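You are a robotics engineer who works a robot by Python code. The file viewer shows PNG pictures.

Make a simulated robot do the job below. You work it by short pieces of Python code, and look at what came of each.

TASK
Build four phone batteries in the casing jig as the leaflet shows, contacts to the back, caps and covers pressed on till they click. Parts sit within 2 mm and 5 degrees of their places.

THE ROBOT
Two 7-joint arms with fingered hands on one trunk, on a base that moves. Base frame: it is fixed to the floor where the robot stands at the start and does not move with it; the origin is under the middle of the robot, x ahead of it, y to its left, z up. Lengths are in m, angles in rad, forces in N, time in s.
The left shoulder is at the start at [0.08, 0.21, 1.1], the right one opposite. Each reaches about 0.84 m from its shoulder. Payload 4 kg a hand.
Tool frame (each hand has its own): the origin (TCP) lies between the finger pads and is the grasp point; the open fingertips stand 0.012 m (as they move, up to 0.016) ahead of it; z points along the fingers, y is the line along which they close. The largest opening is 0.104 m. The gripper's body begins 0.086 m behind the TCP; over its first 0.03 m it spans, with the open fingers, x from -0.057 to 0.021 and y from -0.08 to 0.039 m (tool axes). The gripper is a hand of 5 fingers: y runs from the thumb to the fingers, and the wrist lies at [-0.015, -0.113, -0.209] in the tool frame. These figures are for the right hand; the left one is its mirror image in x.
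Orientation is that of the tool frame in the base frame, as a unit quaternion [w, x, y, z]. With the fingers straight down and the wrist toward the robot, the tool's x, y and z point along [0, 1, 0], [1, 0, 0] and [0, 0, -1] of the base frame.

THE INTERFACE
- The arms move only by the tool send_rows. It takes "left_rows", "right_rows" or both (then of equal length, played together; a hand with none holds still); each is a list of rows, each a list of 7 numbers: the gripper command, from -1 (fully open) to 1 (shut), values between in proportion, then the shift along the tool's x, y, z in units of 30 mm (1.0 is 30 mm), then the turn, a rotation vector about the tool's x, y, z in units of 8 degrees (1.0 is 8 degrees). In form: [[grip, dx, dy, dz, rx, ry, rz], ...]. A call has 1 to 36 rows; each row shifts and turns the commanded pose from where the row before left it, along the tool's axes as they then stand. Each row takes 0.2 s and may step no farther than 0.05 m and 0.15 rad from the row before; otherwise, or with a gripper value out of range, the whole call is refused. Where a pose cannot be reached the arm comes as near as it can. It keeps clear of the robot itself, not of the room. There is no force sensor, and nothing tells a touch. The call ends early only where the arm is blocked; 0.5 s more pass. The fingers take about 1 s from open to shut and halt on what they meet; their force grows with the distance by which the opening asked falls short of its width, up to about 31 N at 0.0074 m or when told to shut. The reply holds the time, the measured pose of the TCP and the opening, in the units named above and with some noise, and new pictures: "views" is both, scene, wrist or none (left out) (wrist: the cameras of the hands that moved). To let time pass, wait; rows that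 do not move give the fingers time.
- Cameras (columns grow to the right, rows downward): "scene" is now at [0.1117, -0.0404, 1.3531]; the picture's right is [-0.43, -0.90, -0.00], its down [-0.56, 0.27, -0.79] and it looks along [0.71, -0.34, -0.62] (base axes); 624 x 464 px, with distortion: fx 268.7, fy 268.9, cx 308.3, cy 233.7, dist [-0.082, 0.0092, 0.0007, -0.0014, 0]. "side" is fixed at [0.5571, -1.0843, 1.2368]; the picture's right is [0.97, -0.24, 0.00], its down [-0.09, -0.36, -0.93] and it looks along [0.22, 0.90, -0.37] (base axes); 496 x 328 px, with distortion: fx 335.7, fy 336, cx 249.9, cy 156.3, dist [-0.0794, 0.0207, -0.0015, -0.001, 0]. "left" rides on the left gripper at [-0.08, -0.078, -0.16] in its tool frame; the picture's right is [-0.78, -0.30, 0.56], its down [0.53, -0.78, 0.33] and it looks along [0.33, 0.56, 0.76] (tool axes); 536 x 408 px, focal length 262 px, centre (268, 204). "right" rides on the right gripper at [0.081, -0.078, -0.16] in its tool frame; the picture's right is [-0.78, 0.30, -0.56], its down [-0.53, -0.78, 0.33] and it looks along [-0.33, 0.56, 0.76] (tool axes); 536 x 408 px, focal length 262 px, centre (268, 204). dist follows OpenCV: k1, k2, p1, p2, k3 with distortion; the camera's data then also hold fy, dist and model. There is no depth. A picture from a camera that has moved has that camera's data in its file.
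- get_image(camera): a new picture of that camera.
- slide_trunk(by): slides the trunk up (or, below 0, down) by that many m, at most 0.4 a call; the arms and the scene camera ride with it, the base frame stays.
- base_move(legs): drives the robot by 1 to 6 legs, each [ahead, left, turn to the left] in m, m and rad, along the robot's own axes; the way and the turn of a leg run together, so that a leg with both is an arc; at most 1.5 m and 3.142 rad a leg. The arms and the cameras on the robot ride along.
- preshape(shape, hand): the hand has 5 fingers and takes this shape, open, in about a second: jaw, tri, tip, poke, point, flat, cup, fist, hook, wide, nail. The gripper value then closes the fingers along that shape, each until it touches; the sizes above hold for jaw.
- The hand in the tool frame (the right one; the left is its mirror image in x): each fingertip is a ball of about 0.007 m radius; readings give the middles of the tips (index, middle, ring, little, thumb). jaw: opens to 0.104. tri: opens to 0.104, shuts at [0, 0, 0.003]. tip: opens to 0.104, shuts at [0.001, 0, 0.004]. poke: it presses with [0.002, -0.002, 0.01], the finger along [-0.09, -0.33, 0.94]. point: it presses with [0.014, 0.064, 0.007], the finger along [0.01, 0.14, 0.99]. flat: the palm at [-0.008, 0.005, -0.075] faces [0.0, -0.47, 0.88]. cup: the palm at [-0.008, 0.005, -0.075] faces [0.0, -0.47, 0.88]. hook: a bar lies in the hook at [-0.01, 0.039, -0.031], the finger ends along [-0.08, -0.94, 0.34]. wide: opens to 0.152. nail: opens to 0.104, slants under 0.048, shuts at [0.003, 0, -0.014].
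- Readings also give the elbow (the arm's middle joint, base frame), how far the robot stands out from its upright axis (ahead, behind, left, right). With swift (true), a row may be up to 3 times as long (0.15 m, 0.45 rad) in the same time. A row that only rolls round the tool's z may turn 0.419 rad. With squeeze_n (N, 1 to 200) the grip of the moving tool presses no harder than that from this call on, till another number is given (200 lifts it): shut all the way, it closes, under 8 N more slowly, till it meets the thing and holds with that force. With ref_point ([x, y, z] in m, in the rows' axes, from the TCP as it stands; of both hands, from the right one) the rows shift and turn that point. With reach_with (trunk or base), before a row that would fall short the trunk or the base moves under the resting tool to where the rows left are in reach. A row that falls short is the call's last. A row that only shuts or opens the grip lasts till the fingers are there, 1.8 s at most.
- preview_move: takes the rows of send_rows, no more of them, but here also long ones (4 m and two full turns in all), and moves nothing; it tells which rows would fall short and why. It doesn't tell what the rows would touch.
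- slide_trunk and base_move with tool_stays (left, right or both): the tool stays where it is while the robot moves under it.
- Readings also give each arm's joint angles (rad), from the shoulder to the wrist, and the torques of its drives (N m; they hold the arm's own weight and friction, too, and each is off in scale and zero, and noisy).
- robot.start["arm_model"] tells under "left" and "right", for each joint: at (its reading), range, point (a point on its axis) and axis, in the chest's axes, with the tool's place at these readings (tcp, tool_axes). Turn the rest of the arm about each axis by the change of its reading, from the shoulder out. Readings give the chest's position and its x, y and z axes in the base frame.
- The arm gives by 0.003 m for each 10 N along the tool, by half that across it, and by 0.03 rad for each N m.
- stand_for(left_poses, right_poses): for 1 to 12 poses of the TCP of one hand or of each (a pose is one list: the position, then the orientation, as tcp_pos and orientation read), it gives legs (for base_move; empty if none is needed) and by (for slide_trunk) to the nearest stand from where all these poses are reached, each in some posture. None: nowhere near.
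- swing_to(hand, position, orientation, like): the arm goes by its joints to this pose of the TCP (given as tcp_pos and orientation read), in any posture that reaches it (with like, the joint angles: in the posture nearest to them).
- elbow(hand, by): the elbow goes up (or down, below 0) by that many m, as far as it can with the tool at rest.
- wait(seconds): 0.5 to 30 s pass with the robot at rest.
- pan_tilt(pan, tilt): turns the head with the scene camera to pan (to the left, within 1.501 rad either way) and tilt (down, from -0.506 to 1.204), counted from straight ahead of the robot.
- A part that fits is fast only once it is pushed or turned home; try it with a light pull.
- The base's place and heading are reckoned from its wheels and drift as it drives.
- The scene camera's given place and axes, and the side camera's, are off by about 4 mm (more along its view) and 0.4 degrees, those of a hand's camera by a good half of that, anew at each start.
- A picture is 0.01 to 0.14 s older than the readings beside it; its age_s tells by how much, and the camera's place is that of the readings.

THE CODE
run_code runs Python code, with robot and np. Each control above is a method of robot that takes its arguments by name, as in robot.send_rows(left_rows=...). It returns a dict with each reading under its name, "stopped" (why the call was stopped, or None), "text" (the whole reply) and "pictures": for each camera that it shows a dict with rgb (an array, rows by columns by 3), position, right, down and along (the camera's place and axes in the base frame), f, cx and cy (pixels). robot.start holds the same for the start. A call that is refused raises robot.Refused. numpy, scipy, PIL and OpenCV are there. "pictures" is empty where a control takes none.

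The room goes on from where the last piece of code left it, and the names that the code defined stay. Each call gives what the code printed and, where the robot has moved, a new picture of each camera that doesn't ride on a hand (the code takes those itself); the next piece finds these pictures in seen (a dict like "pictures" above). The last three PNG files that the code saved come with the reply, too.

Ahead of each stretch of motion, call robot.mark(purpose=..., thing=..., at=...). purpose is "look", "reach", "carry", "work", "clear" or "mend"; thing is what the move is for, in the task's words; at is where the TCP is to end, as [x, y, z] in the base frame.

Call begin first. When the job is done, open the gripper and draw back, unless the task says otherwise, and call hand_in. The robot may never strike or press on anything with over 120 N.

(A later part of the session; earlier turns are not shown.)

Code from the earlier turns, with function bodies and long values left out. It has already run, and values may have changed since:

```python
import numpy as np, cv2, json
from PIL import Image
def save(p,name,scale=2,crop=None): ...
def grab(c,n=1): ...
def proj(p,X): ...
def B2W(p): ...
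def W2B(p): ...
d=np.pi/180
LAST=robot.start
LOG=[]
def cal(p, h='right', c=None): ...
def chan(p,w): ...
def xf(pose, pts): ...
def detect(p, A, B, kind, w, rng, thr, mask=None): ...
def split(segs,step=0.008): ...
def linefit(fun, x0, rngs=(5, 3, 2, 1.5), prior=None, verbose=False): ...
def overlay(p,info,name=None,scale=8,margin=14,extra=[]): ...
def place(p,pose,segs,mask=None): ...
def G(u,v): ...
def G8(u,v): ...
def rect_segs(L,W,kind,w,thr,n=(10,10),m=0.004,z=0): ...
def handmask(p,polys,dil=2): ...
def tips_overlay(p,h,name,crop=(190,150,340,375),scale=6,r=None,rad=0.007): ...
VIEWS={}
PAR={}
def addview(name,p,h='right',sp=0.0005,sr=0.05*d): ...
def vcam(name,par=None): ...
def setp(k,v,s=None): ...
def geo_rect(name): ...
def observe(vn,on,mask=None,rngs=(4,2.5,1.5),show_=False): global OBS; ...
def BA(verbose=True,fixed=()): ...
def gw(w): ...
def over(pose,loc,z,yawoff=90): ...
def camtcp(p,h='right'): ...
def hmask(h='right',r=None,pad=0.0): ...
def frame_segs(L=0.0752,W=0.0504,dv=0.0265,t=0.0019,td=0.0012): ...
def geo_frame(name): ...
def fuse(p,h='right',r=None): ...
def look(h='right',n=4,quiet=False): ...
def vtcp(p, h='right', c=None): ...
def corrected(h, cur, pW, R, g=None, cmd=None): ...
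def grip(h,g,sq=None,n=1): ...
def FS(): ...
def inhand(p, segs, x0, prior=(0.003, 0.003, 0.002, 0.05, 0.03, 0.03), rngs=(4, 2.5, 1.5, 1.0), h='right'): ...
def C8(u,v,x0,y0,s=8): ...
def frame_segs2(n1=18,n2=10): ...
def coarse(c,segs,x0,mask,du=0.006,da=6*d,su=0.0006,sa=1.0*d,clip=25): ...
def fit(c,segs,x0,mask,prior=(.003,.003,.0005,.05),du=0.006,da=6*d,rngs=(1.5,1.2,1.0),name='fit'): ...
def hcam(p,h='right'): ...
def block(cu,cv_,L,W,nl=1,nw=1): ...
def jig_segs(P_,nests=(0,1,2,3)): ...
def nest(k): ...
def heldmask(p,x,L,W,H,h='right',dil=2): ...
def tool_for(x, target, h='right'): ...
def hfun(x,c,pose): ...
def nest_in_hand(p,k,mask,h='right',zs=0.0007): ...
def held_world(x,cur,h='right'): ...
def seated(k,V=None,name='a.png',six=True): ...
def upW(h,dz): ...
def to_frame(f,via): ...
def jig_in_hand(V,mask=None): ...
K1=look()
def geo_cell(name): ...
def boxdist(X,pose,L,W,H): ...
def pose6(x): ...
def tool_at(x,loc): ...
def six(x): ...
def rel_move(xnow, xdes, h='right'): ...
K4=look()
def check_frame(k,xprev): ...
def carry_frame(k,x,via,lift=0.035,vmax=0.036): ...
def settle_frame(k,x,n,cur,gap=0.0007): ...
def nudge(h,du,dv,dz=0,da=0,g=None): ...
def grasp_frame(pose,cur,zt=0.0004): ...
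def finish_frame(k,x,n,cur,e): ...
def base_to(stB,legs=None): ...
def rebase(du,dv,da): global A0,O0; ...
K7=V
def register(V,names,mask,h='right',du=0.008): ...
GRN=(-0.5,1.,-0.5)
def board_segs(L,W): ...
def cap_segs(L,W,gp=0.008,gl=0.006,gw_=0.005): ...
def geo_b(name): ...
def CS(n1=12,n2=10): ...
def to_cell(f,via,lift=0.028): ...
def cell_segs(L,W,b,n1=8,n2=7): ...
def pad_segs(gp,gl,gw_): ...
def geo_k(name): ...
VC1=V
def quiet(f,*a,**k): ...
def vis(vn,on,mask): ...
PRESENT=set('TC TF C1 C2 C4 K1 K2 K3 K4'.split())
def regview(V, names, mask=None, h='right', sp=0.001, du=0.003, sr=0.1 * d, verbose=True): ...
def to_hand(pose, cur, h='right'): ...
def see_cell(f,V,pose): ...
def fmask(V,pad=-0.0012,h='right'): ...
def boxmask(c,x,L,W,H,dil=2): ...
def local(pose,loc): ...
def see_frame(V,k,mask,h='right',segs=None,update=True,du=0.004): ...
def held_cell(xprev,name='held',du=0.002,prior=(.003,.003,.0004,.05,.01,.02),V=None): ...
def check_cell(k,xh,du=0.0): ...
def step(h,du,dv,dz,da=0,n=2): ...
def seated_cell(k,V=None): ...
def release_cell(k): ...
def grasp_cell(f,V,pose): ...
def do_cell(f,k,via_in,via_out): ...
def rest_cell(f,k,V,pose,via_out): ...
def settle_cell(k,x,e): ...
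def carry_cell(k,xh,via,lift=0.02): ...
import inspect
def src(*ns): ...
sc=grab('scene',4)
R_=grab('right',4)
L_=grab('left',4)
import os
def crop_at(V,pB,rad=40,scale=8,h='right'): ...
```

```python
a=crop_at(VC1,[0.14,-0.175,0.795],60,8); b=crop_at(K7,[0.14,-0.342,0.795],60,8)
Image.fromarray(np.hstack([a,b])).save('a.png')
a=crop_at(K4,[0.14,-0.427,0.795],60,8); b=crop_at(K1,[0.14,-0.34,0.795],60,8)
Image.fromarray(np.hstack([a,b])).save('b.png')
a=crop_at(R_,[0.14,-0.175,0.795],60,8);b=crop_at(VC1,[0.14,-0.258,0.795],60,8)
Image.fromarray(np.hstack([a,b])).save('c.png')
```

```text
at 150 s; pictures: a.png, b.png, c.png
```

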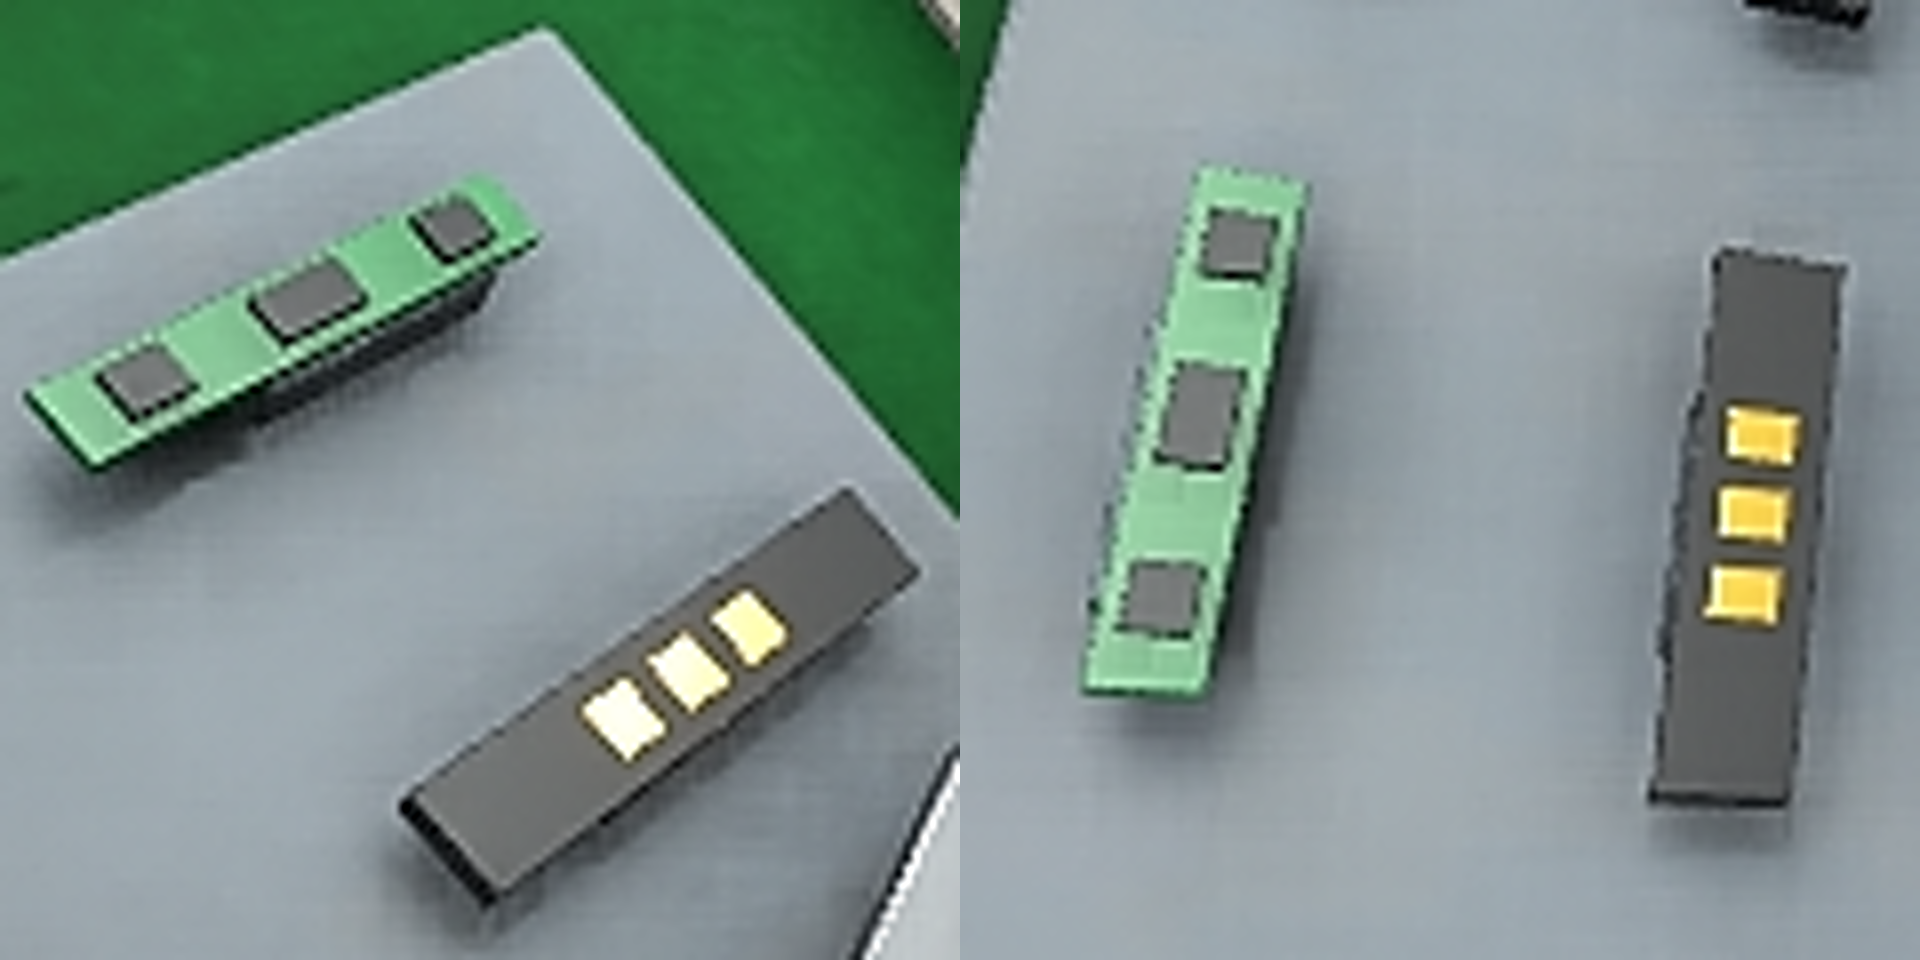

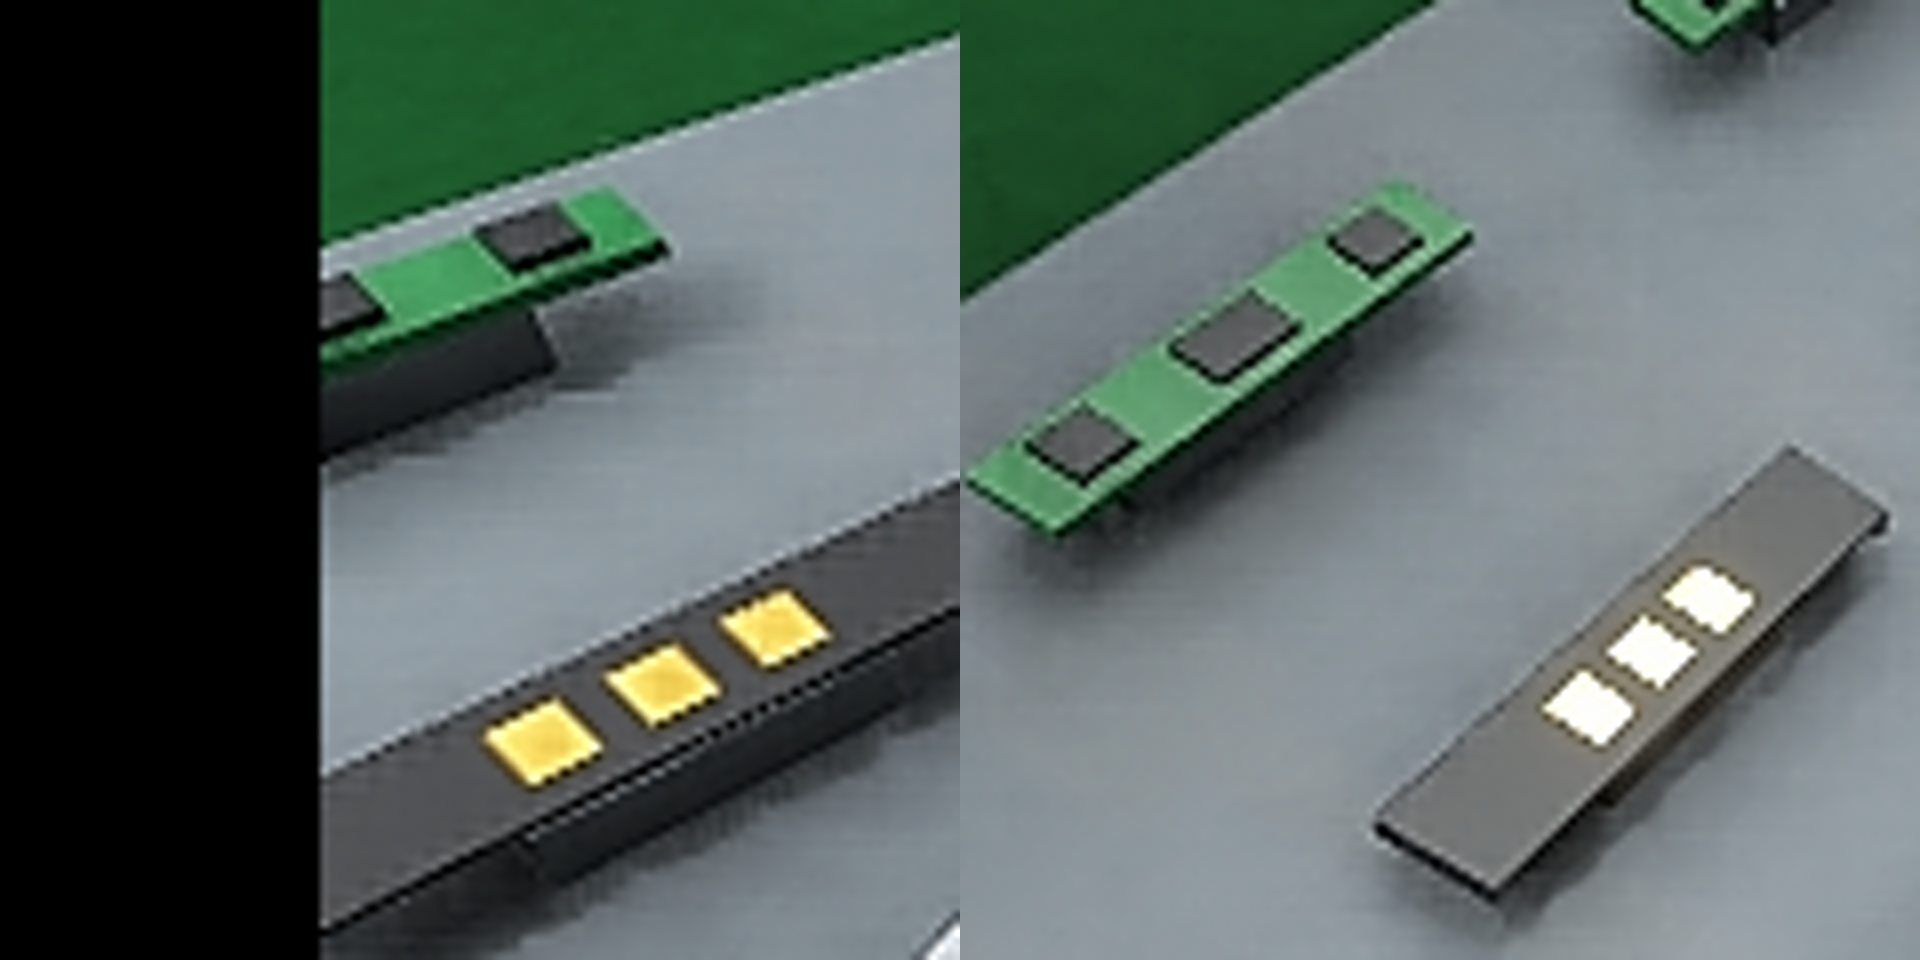

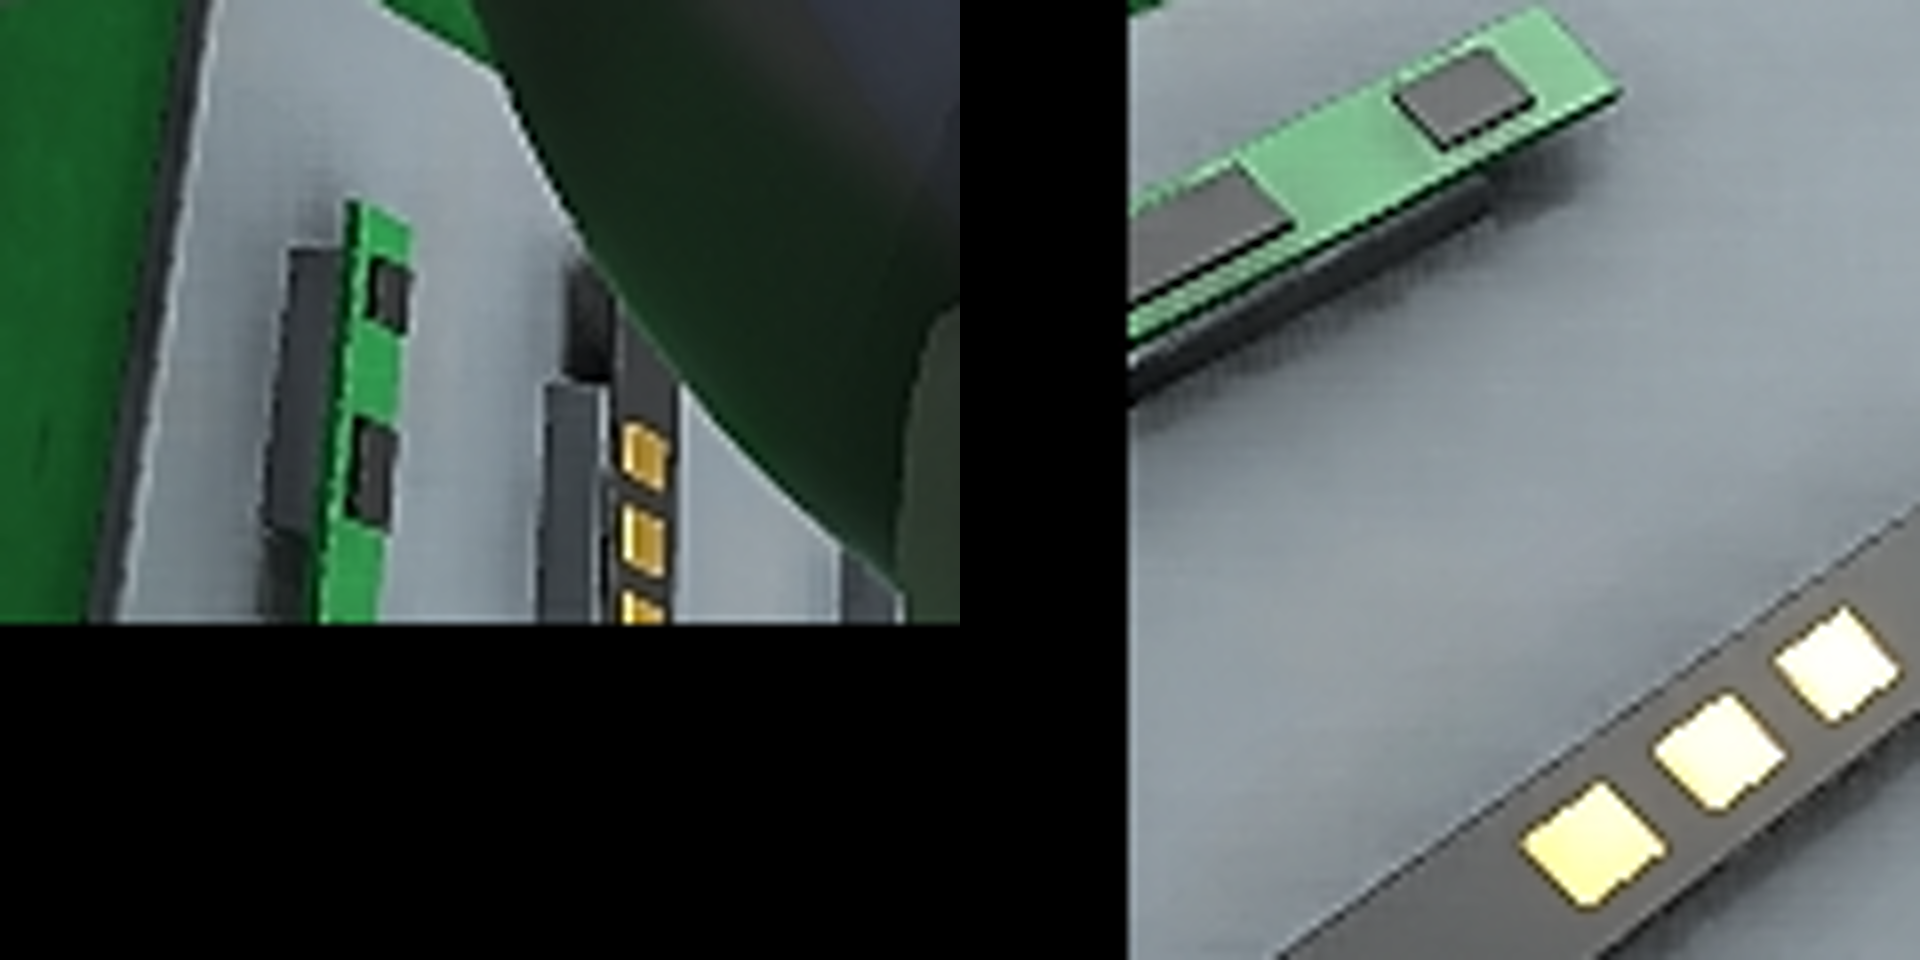

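```python
print(type(LOG),len(LOG)); print([k for k in LAST.keys()])
for r in LOG[-60:]:
    try: print(round(r['time'],1) if 'time' in r else '', round(r['right_gripper_width']*1e3,1), (np.array(r['right_fingertips'])[[0,1,4]]*1e3).round(1).tolist())
    except Exception as e: print('x',e); break
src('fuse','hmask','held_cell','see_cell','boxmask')
```

```text
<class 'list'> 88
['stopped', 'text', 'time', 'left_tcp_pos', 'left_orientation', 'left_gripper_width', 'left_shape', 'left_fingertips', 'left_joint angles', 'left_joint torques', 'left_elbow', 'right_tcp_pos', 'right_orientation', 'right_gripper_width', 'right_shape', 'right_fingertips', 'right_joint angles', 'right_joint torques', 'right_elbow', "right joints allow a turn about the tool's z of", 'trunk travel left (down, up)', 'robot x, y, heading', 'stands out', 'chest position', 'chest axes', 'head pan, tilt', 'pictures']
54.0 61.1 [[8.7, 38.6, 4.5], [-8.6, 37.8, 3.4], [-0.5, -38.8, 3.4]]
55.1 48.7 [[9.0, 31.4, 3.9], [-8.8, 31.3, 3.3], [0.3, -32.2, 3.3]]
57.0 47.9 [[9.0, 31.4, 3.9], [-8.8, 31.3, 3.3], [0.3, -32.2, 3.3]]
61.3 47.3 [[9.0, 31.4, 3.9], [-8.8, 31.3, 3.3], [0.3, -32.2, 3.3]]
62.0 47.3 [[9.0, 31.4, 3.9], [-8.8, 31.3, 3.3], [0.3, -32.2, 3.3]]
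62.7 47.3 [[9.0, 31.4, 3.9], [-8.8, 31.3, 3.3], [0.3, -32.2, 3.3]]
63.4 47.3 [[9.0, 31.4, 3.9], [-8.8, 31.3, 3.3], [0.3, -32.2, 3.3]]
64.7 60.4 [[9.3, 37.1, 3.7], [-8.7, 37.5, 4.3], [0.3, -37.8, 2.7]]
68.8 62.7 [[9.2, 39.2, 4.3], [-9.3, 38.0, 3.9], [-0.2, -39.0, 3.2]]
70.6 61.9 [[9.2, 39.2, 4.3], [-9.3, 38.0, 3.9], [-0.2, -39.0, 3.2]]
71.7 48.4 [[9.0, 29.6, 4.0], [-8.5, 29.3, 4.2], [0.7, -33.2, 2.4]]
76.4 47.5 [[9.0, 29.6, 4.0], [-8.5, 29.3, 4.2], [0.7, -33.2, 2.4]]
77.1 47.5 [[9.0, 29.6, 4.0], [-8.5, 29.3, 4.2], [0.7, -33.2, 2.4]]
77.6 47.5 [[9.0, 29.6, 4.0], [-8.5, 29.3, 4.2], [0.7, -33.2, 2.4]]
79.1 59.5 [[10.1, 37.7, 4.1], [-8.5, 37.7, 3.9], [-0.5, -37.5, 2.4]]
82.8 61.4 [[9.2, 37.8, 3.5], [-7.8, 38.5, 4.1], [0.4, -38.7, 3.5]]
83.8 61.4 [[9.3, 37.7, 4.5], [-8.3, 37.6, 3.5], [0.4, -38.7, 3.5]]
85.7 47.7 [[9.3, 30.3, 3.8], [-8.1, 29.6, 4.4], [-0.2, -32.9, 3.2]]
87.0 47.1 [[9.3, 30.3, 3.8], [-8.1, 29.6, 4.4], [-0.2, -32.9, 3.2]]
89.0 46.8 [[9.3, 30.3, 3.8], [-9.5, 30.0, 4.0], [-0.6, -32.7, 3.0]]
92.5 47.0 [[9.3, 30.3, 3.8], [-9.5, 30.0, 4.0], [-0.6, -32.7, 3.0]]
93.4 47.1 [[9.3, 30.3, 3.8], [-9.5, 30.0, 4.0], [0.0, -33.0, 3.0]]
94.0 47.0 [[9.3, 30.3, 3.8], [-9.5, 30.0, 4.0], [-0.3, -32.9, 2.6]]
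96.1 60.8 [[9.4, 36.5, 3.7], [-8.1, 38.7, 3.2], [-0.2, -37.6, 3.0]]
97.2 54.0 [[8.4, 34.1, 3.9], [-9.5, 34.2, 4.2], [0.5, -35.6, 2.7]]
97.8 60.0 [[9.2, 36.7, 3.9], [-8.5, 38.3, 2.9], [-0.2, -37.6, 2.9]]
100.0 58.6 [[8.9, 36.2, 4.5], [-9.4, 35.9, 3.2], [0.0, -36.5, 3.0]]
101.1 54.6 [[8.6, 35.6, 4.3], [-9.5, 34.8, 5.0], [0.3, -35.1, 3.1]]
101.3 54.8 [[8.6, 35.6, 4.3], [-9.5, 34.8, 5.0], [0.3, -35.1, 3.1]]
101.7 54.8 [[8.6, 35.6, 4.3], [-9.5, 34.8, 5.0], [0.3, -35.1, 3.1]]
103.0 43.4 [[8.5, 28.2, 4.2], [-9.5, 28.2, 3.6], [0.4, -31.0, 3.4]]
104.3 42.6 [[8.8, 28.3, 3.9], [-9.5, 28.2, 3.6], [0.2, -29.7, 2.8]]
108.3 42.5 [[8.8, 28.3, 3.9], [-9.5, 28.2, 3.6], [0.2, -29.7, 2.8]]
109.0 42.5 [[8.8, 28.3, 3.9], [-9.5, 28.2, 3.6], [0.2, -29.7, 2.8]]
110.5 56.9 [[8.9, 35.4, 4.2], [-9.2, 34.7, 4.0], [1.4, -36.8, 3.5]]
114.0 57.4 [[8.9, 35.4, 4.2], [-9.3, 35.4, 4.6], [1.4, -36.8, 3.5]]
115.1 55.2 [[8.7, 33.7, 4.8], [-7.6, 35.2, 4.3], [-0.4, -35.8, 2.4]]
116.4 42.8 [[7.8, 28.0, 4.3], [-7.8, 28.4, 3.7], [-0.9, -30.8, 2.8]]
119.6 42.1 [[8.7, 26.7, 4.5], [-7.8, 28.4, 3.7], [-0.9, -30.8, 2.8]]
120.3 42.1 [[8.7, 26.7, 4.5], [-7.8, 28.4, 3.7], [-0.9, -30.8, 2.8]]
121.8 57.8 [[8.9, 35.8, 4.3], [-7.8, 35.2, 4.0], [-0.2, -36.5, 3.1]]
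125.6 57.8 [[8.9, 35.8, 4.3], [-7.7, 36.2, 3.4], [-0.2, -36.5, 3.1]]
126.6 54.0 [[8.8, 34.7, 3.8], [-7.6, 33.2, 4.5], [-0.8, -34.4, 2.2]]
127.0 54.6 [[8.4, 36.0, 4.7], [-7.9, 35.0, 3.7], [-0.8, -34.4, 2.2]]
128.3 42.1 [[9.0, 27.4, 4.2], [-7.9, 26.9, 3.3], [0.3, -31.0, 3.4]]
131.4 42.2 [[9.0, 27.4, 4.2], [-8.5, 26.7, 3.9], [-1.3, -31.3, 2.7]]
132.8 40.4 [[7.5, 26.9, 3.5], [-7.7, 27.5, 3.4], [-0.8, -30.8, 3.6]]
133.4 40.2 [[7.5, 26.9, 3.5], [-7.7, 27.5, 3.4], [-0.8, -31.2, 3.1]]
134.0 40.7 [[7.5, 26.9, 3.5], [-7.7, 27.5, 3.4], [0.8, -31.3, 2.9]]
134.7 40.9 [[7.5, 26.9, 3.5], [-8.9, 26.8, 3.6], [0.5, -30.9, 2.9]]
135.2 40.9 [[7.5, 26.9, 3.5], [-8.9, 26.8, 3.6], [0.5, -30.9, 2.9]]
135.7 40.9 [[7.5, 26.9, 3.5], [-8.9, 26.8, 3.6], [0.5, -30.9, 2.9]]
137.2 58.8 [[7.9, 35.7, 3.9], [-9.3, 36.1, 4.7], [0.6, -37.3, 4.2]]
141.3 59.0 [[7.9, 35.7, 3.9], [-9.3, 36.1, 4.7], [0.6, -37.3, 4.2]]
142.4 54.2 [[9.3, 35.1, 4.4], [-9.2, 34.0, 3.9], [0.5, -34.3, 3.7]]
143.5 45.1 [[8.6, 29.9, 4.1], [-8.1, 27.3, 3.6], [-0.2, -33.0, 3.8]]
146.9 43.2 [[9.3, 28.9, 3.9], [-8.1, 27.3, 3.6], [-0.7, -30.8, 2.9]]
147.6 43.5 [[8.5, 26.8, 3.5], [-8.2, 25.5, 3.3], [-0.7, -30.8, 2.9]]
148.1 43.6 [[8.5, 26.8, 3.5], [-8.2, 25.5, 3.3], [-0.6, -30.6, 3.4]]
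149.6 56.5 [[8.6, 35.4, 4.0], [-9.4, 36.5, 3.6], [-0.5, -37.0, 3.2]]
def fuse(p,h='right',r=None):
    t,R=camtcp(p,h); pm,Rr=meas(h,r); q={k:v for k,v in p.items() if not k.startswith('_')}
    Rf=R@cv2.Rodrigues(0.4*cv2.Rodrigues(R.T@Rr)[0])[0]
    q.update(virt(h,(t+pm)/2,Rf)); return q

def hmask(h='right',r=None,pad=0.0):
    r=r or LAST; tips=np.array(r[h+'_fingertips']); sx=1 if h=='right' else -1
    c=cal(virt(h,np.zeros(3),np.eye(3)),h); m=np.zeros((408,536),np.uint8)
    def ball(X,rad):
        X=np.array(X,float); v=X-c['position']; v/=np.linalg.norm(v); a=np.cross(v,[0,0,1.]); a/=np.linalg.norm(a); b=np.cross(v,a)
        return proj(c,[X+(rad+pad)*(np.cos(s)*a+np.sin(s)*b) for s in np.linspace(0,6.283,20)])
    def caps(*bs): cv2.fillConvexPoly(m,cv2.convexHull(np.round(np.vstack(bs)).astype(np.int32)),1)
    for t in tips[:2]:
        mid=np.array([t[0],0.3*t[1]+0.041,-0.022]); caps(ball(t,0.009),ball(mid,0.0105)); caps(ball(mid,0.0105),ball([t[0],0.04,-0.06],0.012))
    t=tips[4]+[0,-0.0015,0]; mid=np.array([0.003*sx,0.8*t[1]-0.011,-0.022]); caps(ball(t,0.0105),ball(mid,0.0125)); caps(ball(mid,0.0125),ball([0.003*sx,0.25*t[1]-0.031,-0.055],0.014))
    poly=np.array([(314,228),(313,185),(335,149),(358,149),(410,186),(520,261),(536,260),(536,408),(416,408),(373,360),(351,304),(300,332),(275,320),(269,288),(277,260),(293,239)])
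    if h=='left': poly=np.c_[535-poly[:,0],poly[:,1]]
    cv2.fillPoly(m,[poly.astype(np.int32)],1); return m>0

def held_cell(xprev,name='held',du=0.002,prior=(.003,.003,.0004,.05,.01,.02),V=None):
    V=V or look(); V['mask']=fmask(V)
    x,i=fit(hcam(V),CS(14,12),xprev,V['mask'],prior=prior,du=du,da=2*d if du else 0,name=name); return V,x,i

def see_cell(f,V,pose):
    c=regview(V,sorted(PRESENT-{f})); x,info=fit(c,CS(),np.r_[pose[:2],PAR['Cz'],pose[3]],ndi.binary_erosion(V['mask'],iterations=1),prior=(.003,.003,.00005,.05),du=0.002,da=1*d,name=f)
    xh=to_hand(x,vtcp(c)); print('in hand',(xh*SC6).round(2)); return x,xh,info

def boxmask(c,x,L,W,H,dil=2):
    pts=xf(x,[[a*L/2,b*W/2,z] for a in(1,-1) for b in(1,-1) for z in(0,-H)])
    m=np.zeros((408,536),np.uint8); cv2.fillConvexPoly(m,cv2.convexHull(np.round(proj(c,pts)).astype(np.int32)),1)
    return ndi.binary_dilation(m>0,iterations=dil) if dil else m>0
at 150 s; pictures: none, as the robot has not moved
```

```python
def box_sil(cl,cu,cv_,L,W,z1,z0,kind,w,thr,n=(1,1),m=0.0008,top=None):
    # outline of a box as seen from cl (camera in the part's axes); top: also the near top edges, as (kind,w,thr)
    l,h=L/2,W/2; S=[]
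    for a,b,nn,near in (([-l+m,-h],[l-m,-h],n[0],cl[1]<cv_-h),([l,-h+m],[l,h-m],n[1],cl[0]>cu+l),([l-m,h],[-l+m,h],n[0],cl[1]>cv_+h),([-l,h-m],[-l,-h+m],n[1],cl[0]<cu-l)):
        if nn==0: continue
        z=z0 if near else z1
        S.append(([a[0]+cu,a[1]+cv_,z],[b[0]+cu,b[1]+cv_,z],kind,w,thr,nn))
        if top and near: S.append(([a[0]+cu,a[1]+cv_,z1],[b[0]+cu,b[1]+cv_,z1])+tuple(top)+(nn,))
    return split(S)
def cam_local(c,x):
    x=six(x); return pose6(x).T@(W2B(c['position'])-x[:3])
BM=dict(L=0.008,W=0.047,T=0.0016,hc=0.001,p1=0.0155,p2=-0.0155,l1=0.0055,w1=0.0055,l0=0.0055,w0=0.008,l2=0.0055,w2=0.0055)
G1=(0,1.0,0)
def BS(c,x,M=None):
    M=M or BM; cl=cam_local(c,x)
    S=box_sil(cl,0,0,M['L'],M['W'],0,-M['T'],'+',GRN,4,n=(2,10))
    for p,l,w in ((M['p1'],M['l1'],M['w1']),(0,M['l0'],M['w0']),(M['p2'],M['l2'],M['w2'])):
        S+=box_sil(cl,0,p,l,w,M['hc'],0,'-',GRN,4,n=(1,0),m=0.0008)
    return S
RV={}
for n in ['VC1','K7','K4','K1','K2','K6']:
    V__=globals()[n]; print(n,end=' '); RV[n]=(regview(V__,sorted(PRESENT),V__['mask'] if 'mask' in V__ else hmask()),V__['mask'] if 'mask' in V__ else hmask())
keys=list(BM.keys()); x0=np.r_[[BM[k] for k in keys],0.7952,np.concatenate([[PAR['B%d'%i,'u'],PAR['B%d'%i,'v']+0.0012,PAR['B%d'%i,'a']] for i in (1,2,3,4)])]
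nk=len(keys)
def fun(x):
    M=dict(zip(keys,x[:nk])); F=[]
    for n,(c,mk) in RV.items():
        for i in range(4):
            q=x[nk+1+3*i:nk+4+3*i]; ps=np.array([q[0],q[1],x[nk],q[2]])
            F+=place(c,ps,BS(c,np.array([x0[nk+1+3*i],x0[nk+2+3*i],0.795,0]),M),mk)
    return F
x,info=linefit(fun,x0,rngs=(2.5,1.5,1.2),prior=np.r_[[.002]*nk,.003,[.003,.003,.03]*4])
print({k:round(v*1e3,2) for k,v in zip(keys,x)},(info['sd'][:nk+1]*1e3).round(2),'z',x[nk].round(5),info['n'],info['N'],info['rms']); print((x[nk+1:].reshape(4,3)*[1e3,1e3,1/d]).round(2))
overlay(RV['VC1'][0],dict(info,F=[f if np.linalg.norm(W2B(f[1])[:2]-[0.119,-0.177])<0.03 else (dict(rgb=None),)+f[1:] for f in info['F']]),'a.png',scale=12)
overlay(RV['K7'][0],dict(info,F=[f if np.linalg.norm(W2B(f[1])[:2]-[0.121,-0.339])<0.03 else (dict(rgb=None),)+f[1:] for f in info['F']]),'b.png',scale=12)
xB=x.copy()
```

```text
VC1 regview [-0.25  0.2  -0.07 -0.   -0.04 -0.03] sd [0.03 0.03 0.06] 36 0.073
K7 regview [ 0.24 -0.    0.47 -0.01  0.04 -0.06] sd [0.04 0.03 0.07] 79 0.115
K4 regview [-0.92 -1.22 -0.49 -0.06 -0.03  0.02] sd [0.03 0.03 0.07] 69 0.107
K1 regview [-1.88 -1.28  0.4  -0.11  0.06 -0.  ] sd [0.05 0.06 0.06] 70 0.114
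K2 regview [-2.19 -1.19 -0.55 -0.07  0.08  0.05] sd [0.06 0.05 0.12] 74 0.132
K6 regview [-1.56 -1.06  0.61 -0.05 -0.05 -0.05] sd [0.04 0.04 0.06] 68 0.11
{'L': np.float64(8.12), 'W': np.float64(47.13), 'T': np.float64(0.52), 'hc': np.float64(1.4), 'p1': np.float64(16.08), 'p2': np.float64(-15.87), 'l1': np.float64(5.5), 'w1': np.float64(5.79), 'l0': np.float64(5.5), 'w0': np.float64(8.93), 'l2': np.float64(5.5), 'w2': np.float64(5.84)} [0.03 0.07 0.07 0.11 0.05 0.05 2.76 0.09 2.76 0.09 2.76 0.1  0.05] z 0.79673 524 720 0.207
[[ 118.84 -178.31    0.4 ]
 [ 119.11 -258.77    0.36]
 [ 121.42 -339.31    0.29]
 [ 120.62 -427.21    0.21]]
at 150 s; pictures: a.png, b.png
```

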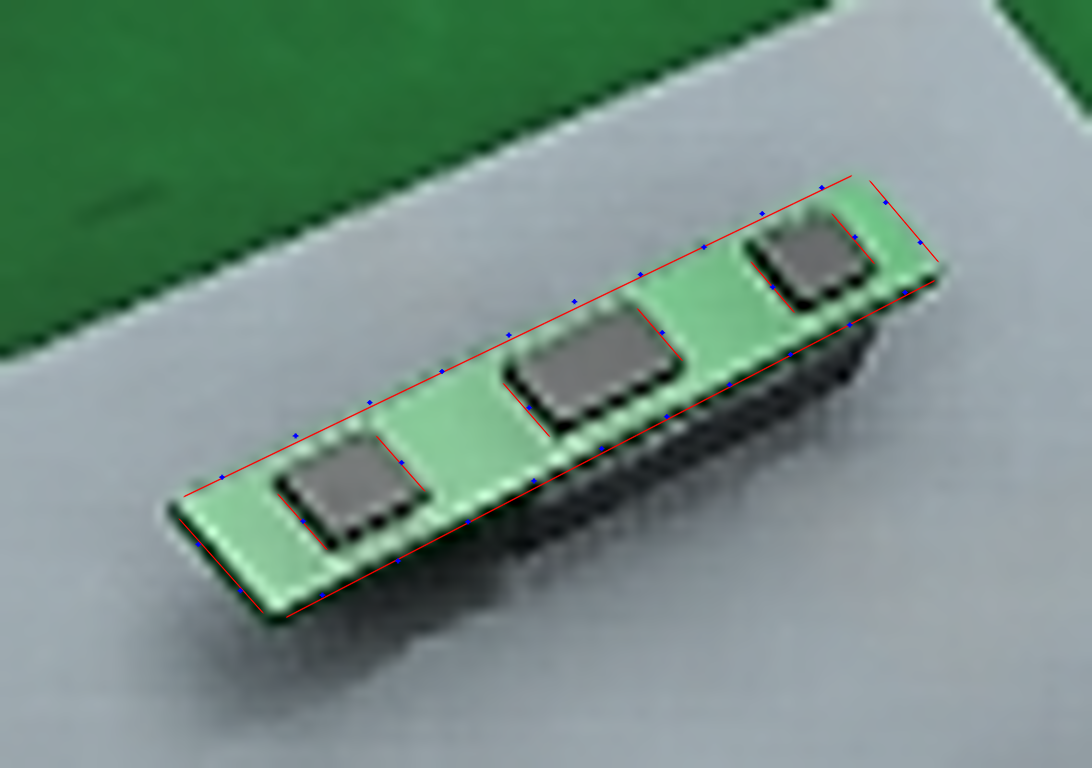

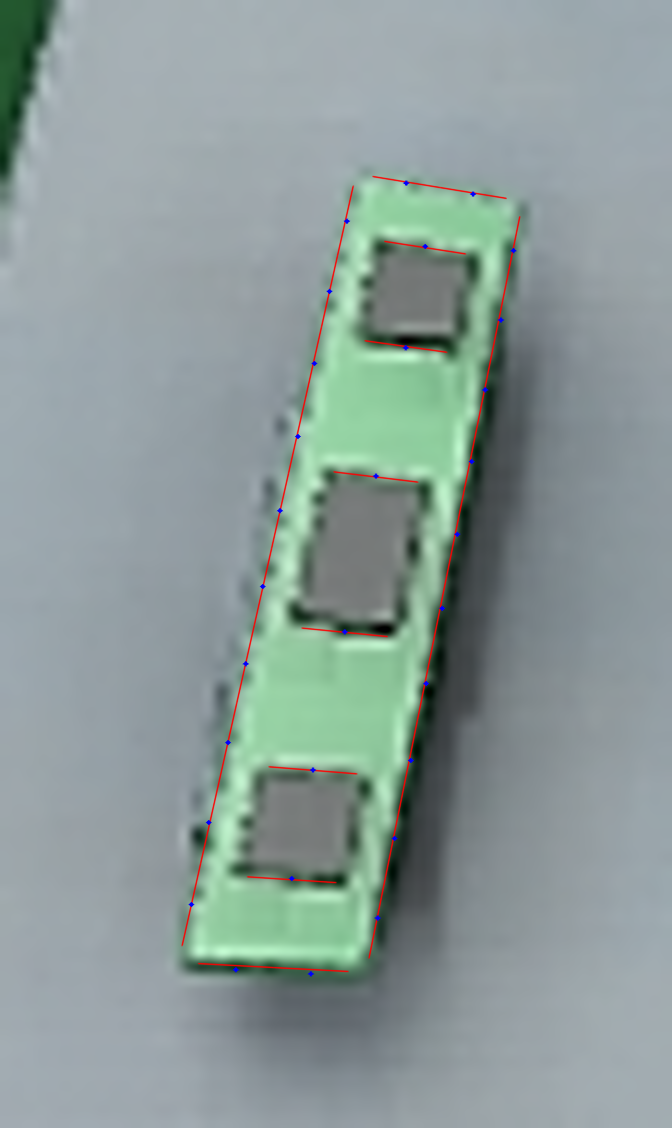

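```python
R_=grab('right',8); R2=fuse(R_); mk=hmask()
cj=regview(R2,['J'],mk); ct=regview(R2,['TC','K1'],mk); cjt=regview(R2,['J','TC','K1'],mk)
def draw(c,lines,box,scale,name=None):
    x0,y0,x1,y1=box; im=cv2.resize(c['rgb'][y0:y1,x0:x1],None,fx=scale,fy=scale,interpolation=cv2.INTER_CUBIC)
    T=lambda q:tuple(np.round(((np.array(q)-[x0,y0]+.5)*scale-.5)*16).astype(int).tolist())
    for A,B,col in lines:
        a,b=proj(c,[A,B]); cv2.line(im,T(a),T(b),col,1,cv2.LINE_AA,4)
    if name: Image.fromarray(im).save(name)
    return im
def boxlines(pose,cu,cv_,L,W,z1,z0,col):
    P=lambda a,b,z:xf(pose,[[cu+a*L/2,cv_+b*W/2,z]])[0]; C=[(1,1),(1,-1),(-1,-1),(-1,1)]; o=[]
    for i in range(4):
        for z in (z1,z0): o.append((P(*C[i],z),P(*C[(i+1)%4],z),col))
        o.append((P(*C[i],z1),P(*C[i],z0),col))
    return o
ps=np.array([0.11884,-0.17831,0.7967,0.4*d])
Ls=boxlines(ps,0,0,0.008,0.047,0,-0.0016,(255,0,0))+boxlines(ps,0,0.016,0.0055,0.006,0.0014,0,(255,255,0))+boxlines(ps,0,0,0.008,0.026,-0.0016,-0.0111,(0,255,255))
ps=np.array([0.1644,-0.1722,0.7955,0.3*d]); Ls+=boxlines(ps,0,0,0.0117,0.0546,-0.0002,-0.0017,(255,0,0))
a=draw(cjt,Ls,(330,345,395,408),14); b=draw(cjt,[],(330,345,395,408),14); Image.fromarray(np.hstack([a,b])).save('a.png')
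ps=np.array([0.12062,-0.42721,0.7967,0.2*d])
Ls=boxlines(ps,0,0,0.008,0.047,0,-0.0016,(255,0,0))+boxlines(ps,0,0.016,0.0055,0.006,0.0014,0,(255,255,0))+boxlines(ps,0,0,0.008,0.026,-0.0016,-0.0111,(0,255,255))
ps=np.array([0.1655,-0.427,0.7955,0.3*d]); Ls+=boxlines(ps,0,0,0.0117,0.0546,-0.0002,-0.0017,(255,0,0))
c=RV['K4'][0]; a=draw(c,Ls,(0,135,75,240),10); b=draw(c,[],(0,135,75,240),10); Image.fromarray(np.hstack([a,b])).save('b.png')
```

```text
regview [ 0.33  0.33  0.42 -0.12 -0.18 -0.1 ] sd [0.12 0.18 0.35] 78 0.221
regview [-0.45 -0.36  0.72 -0.02 -0.   -0.03] sd [0.64 0.53 0.59] 11 0.168
regview [ 0.24  0.24  0.42 -0.17 -0.18  0.01] sd [0.09 0.1  0.2 ] 90 0.231
at 150 s; pictures: a.png, b.png
```

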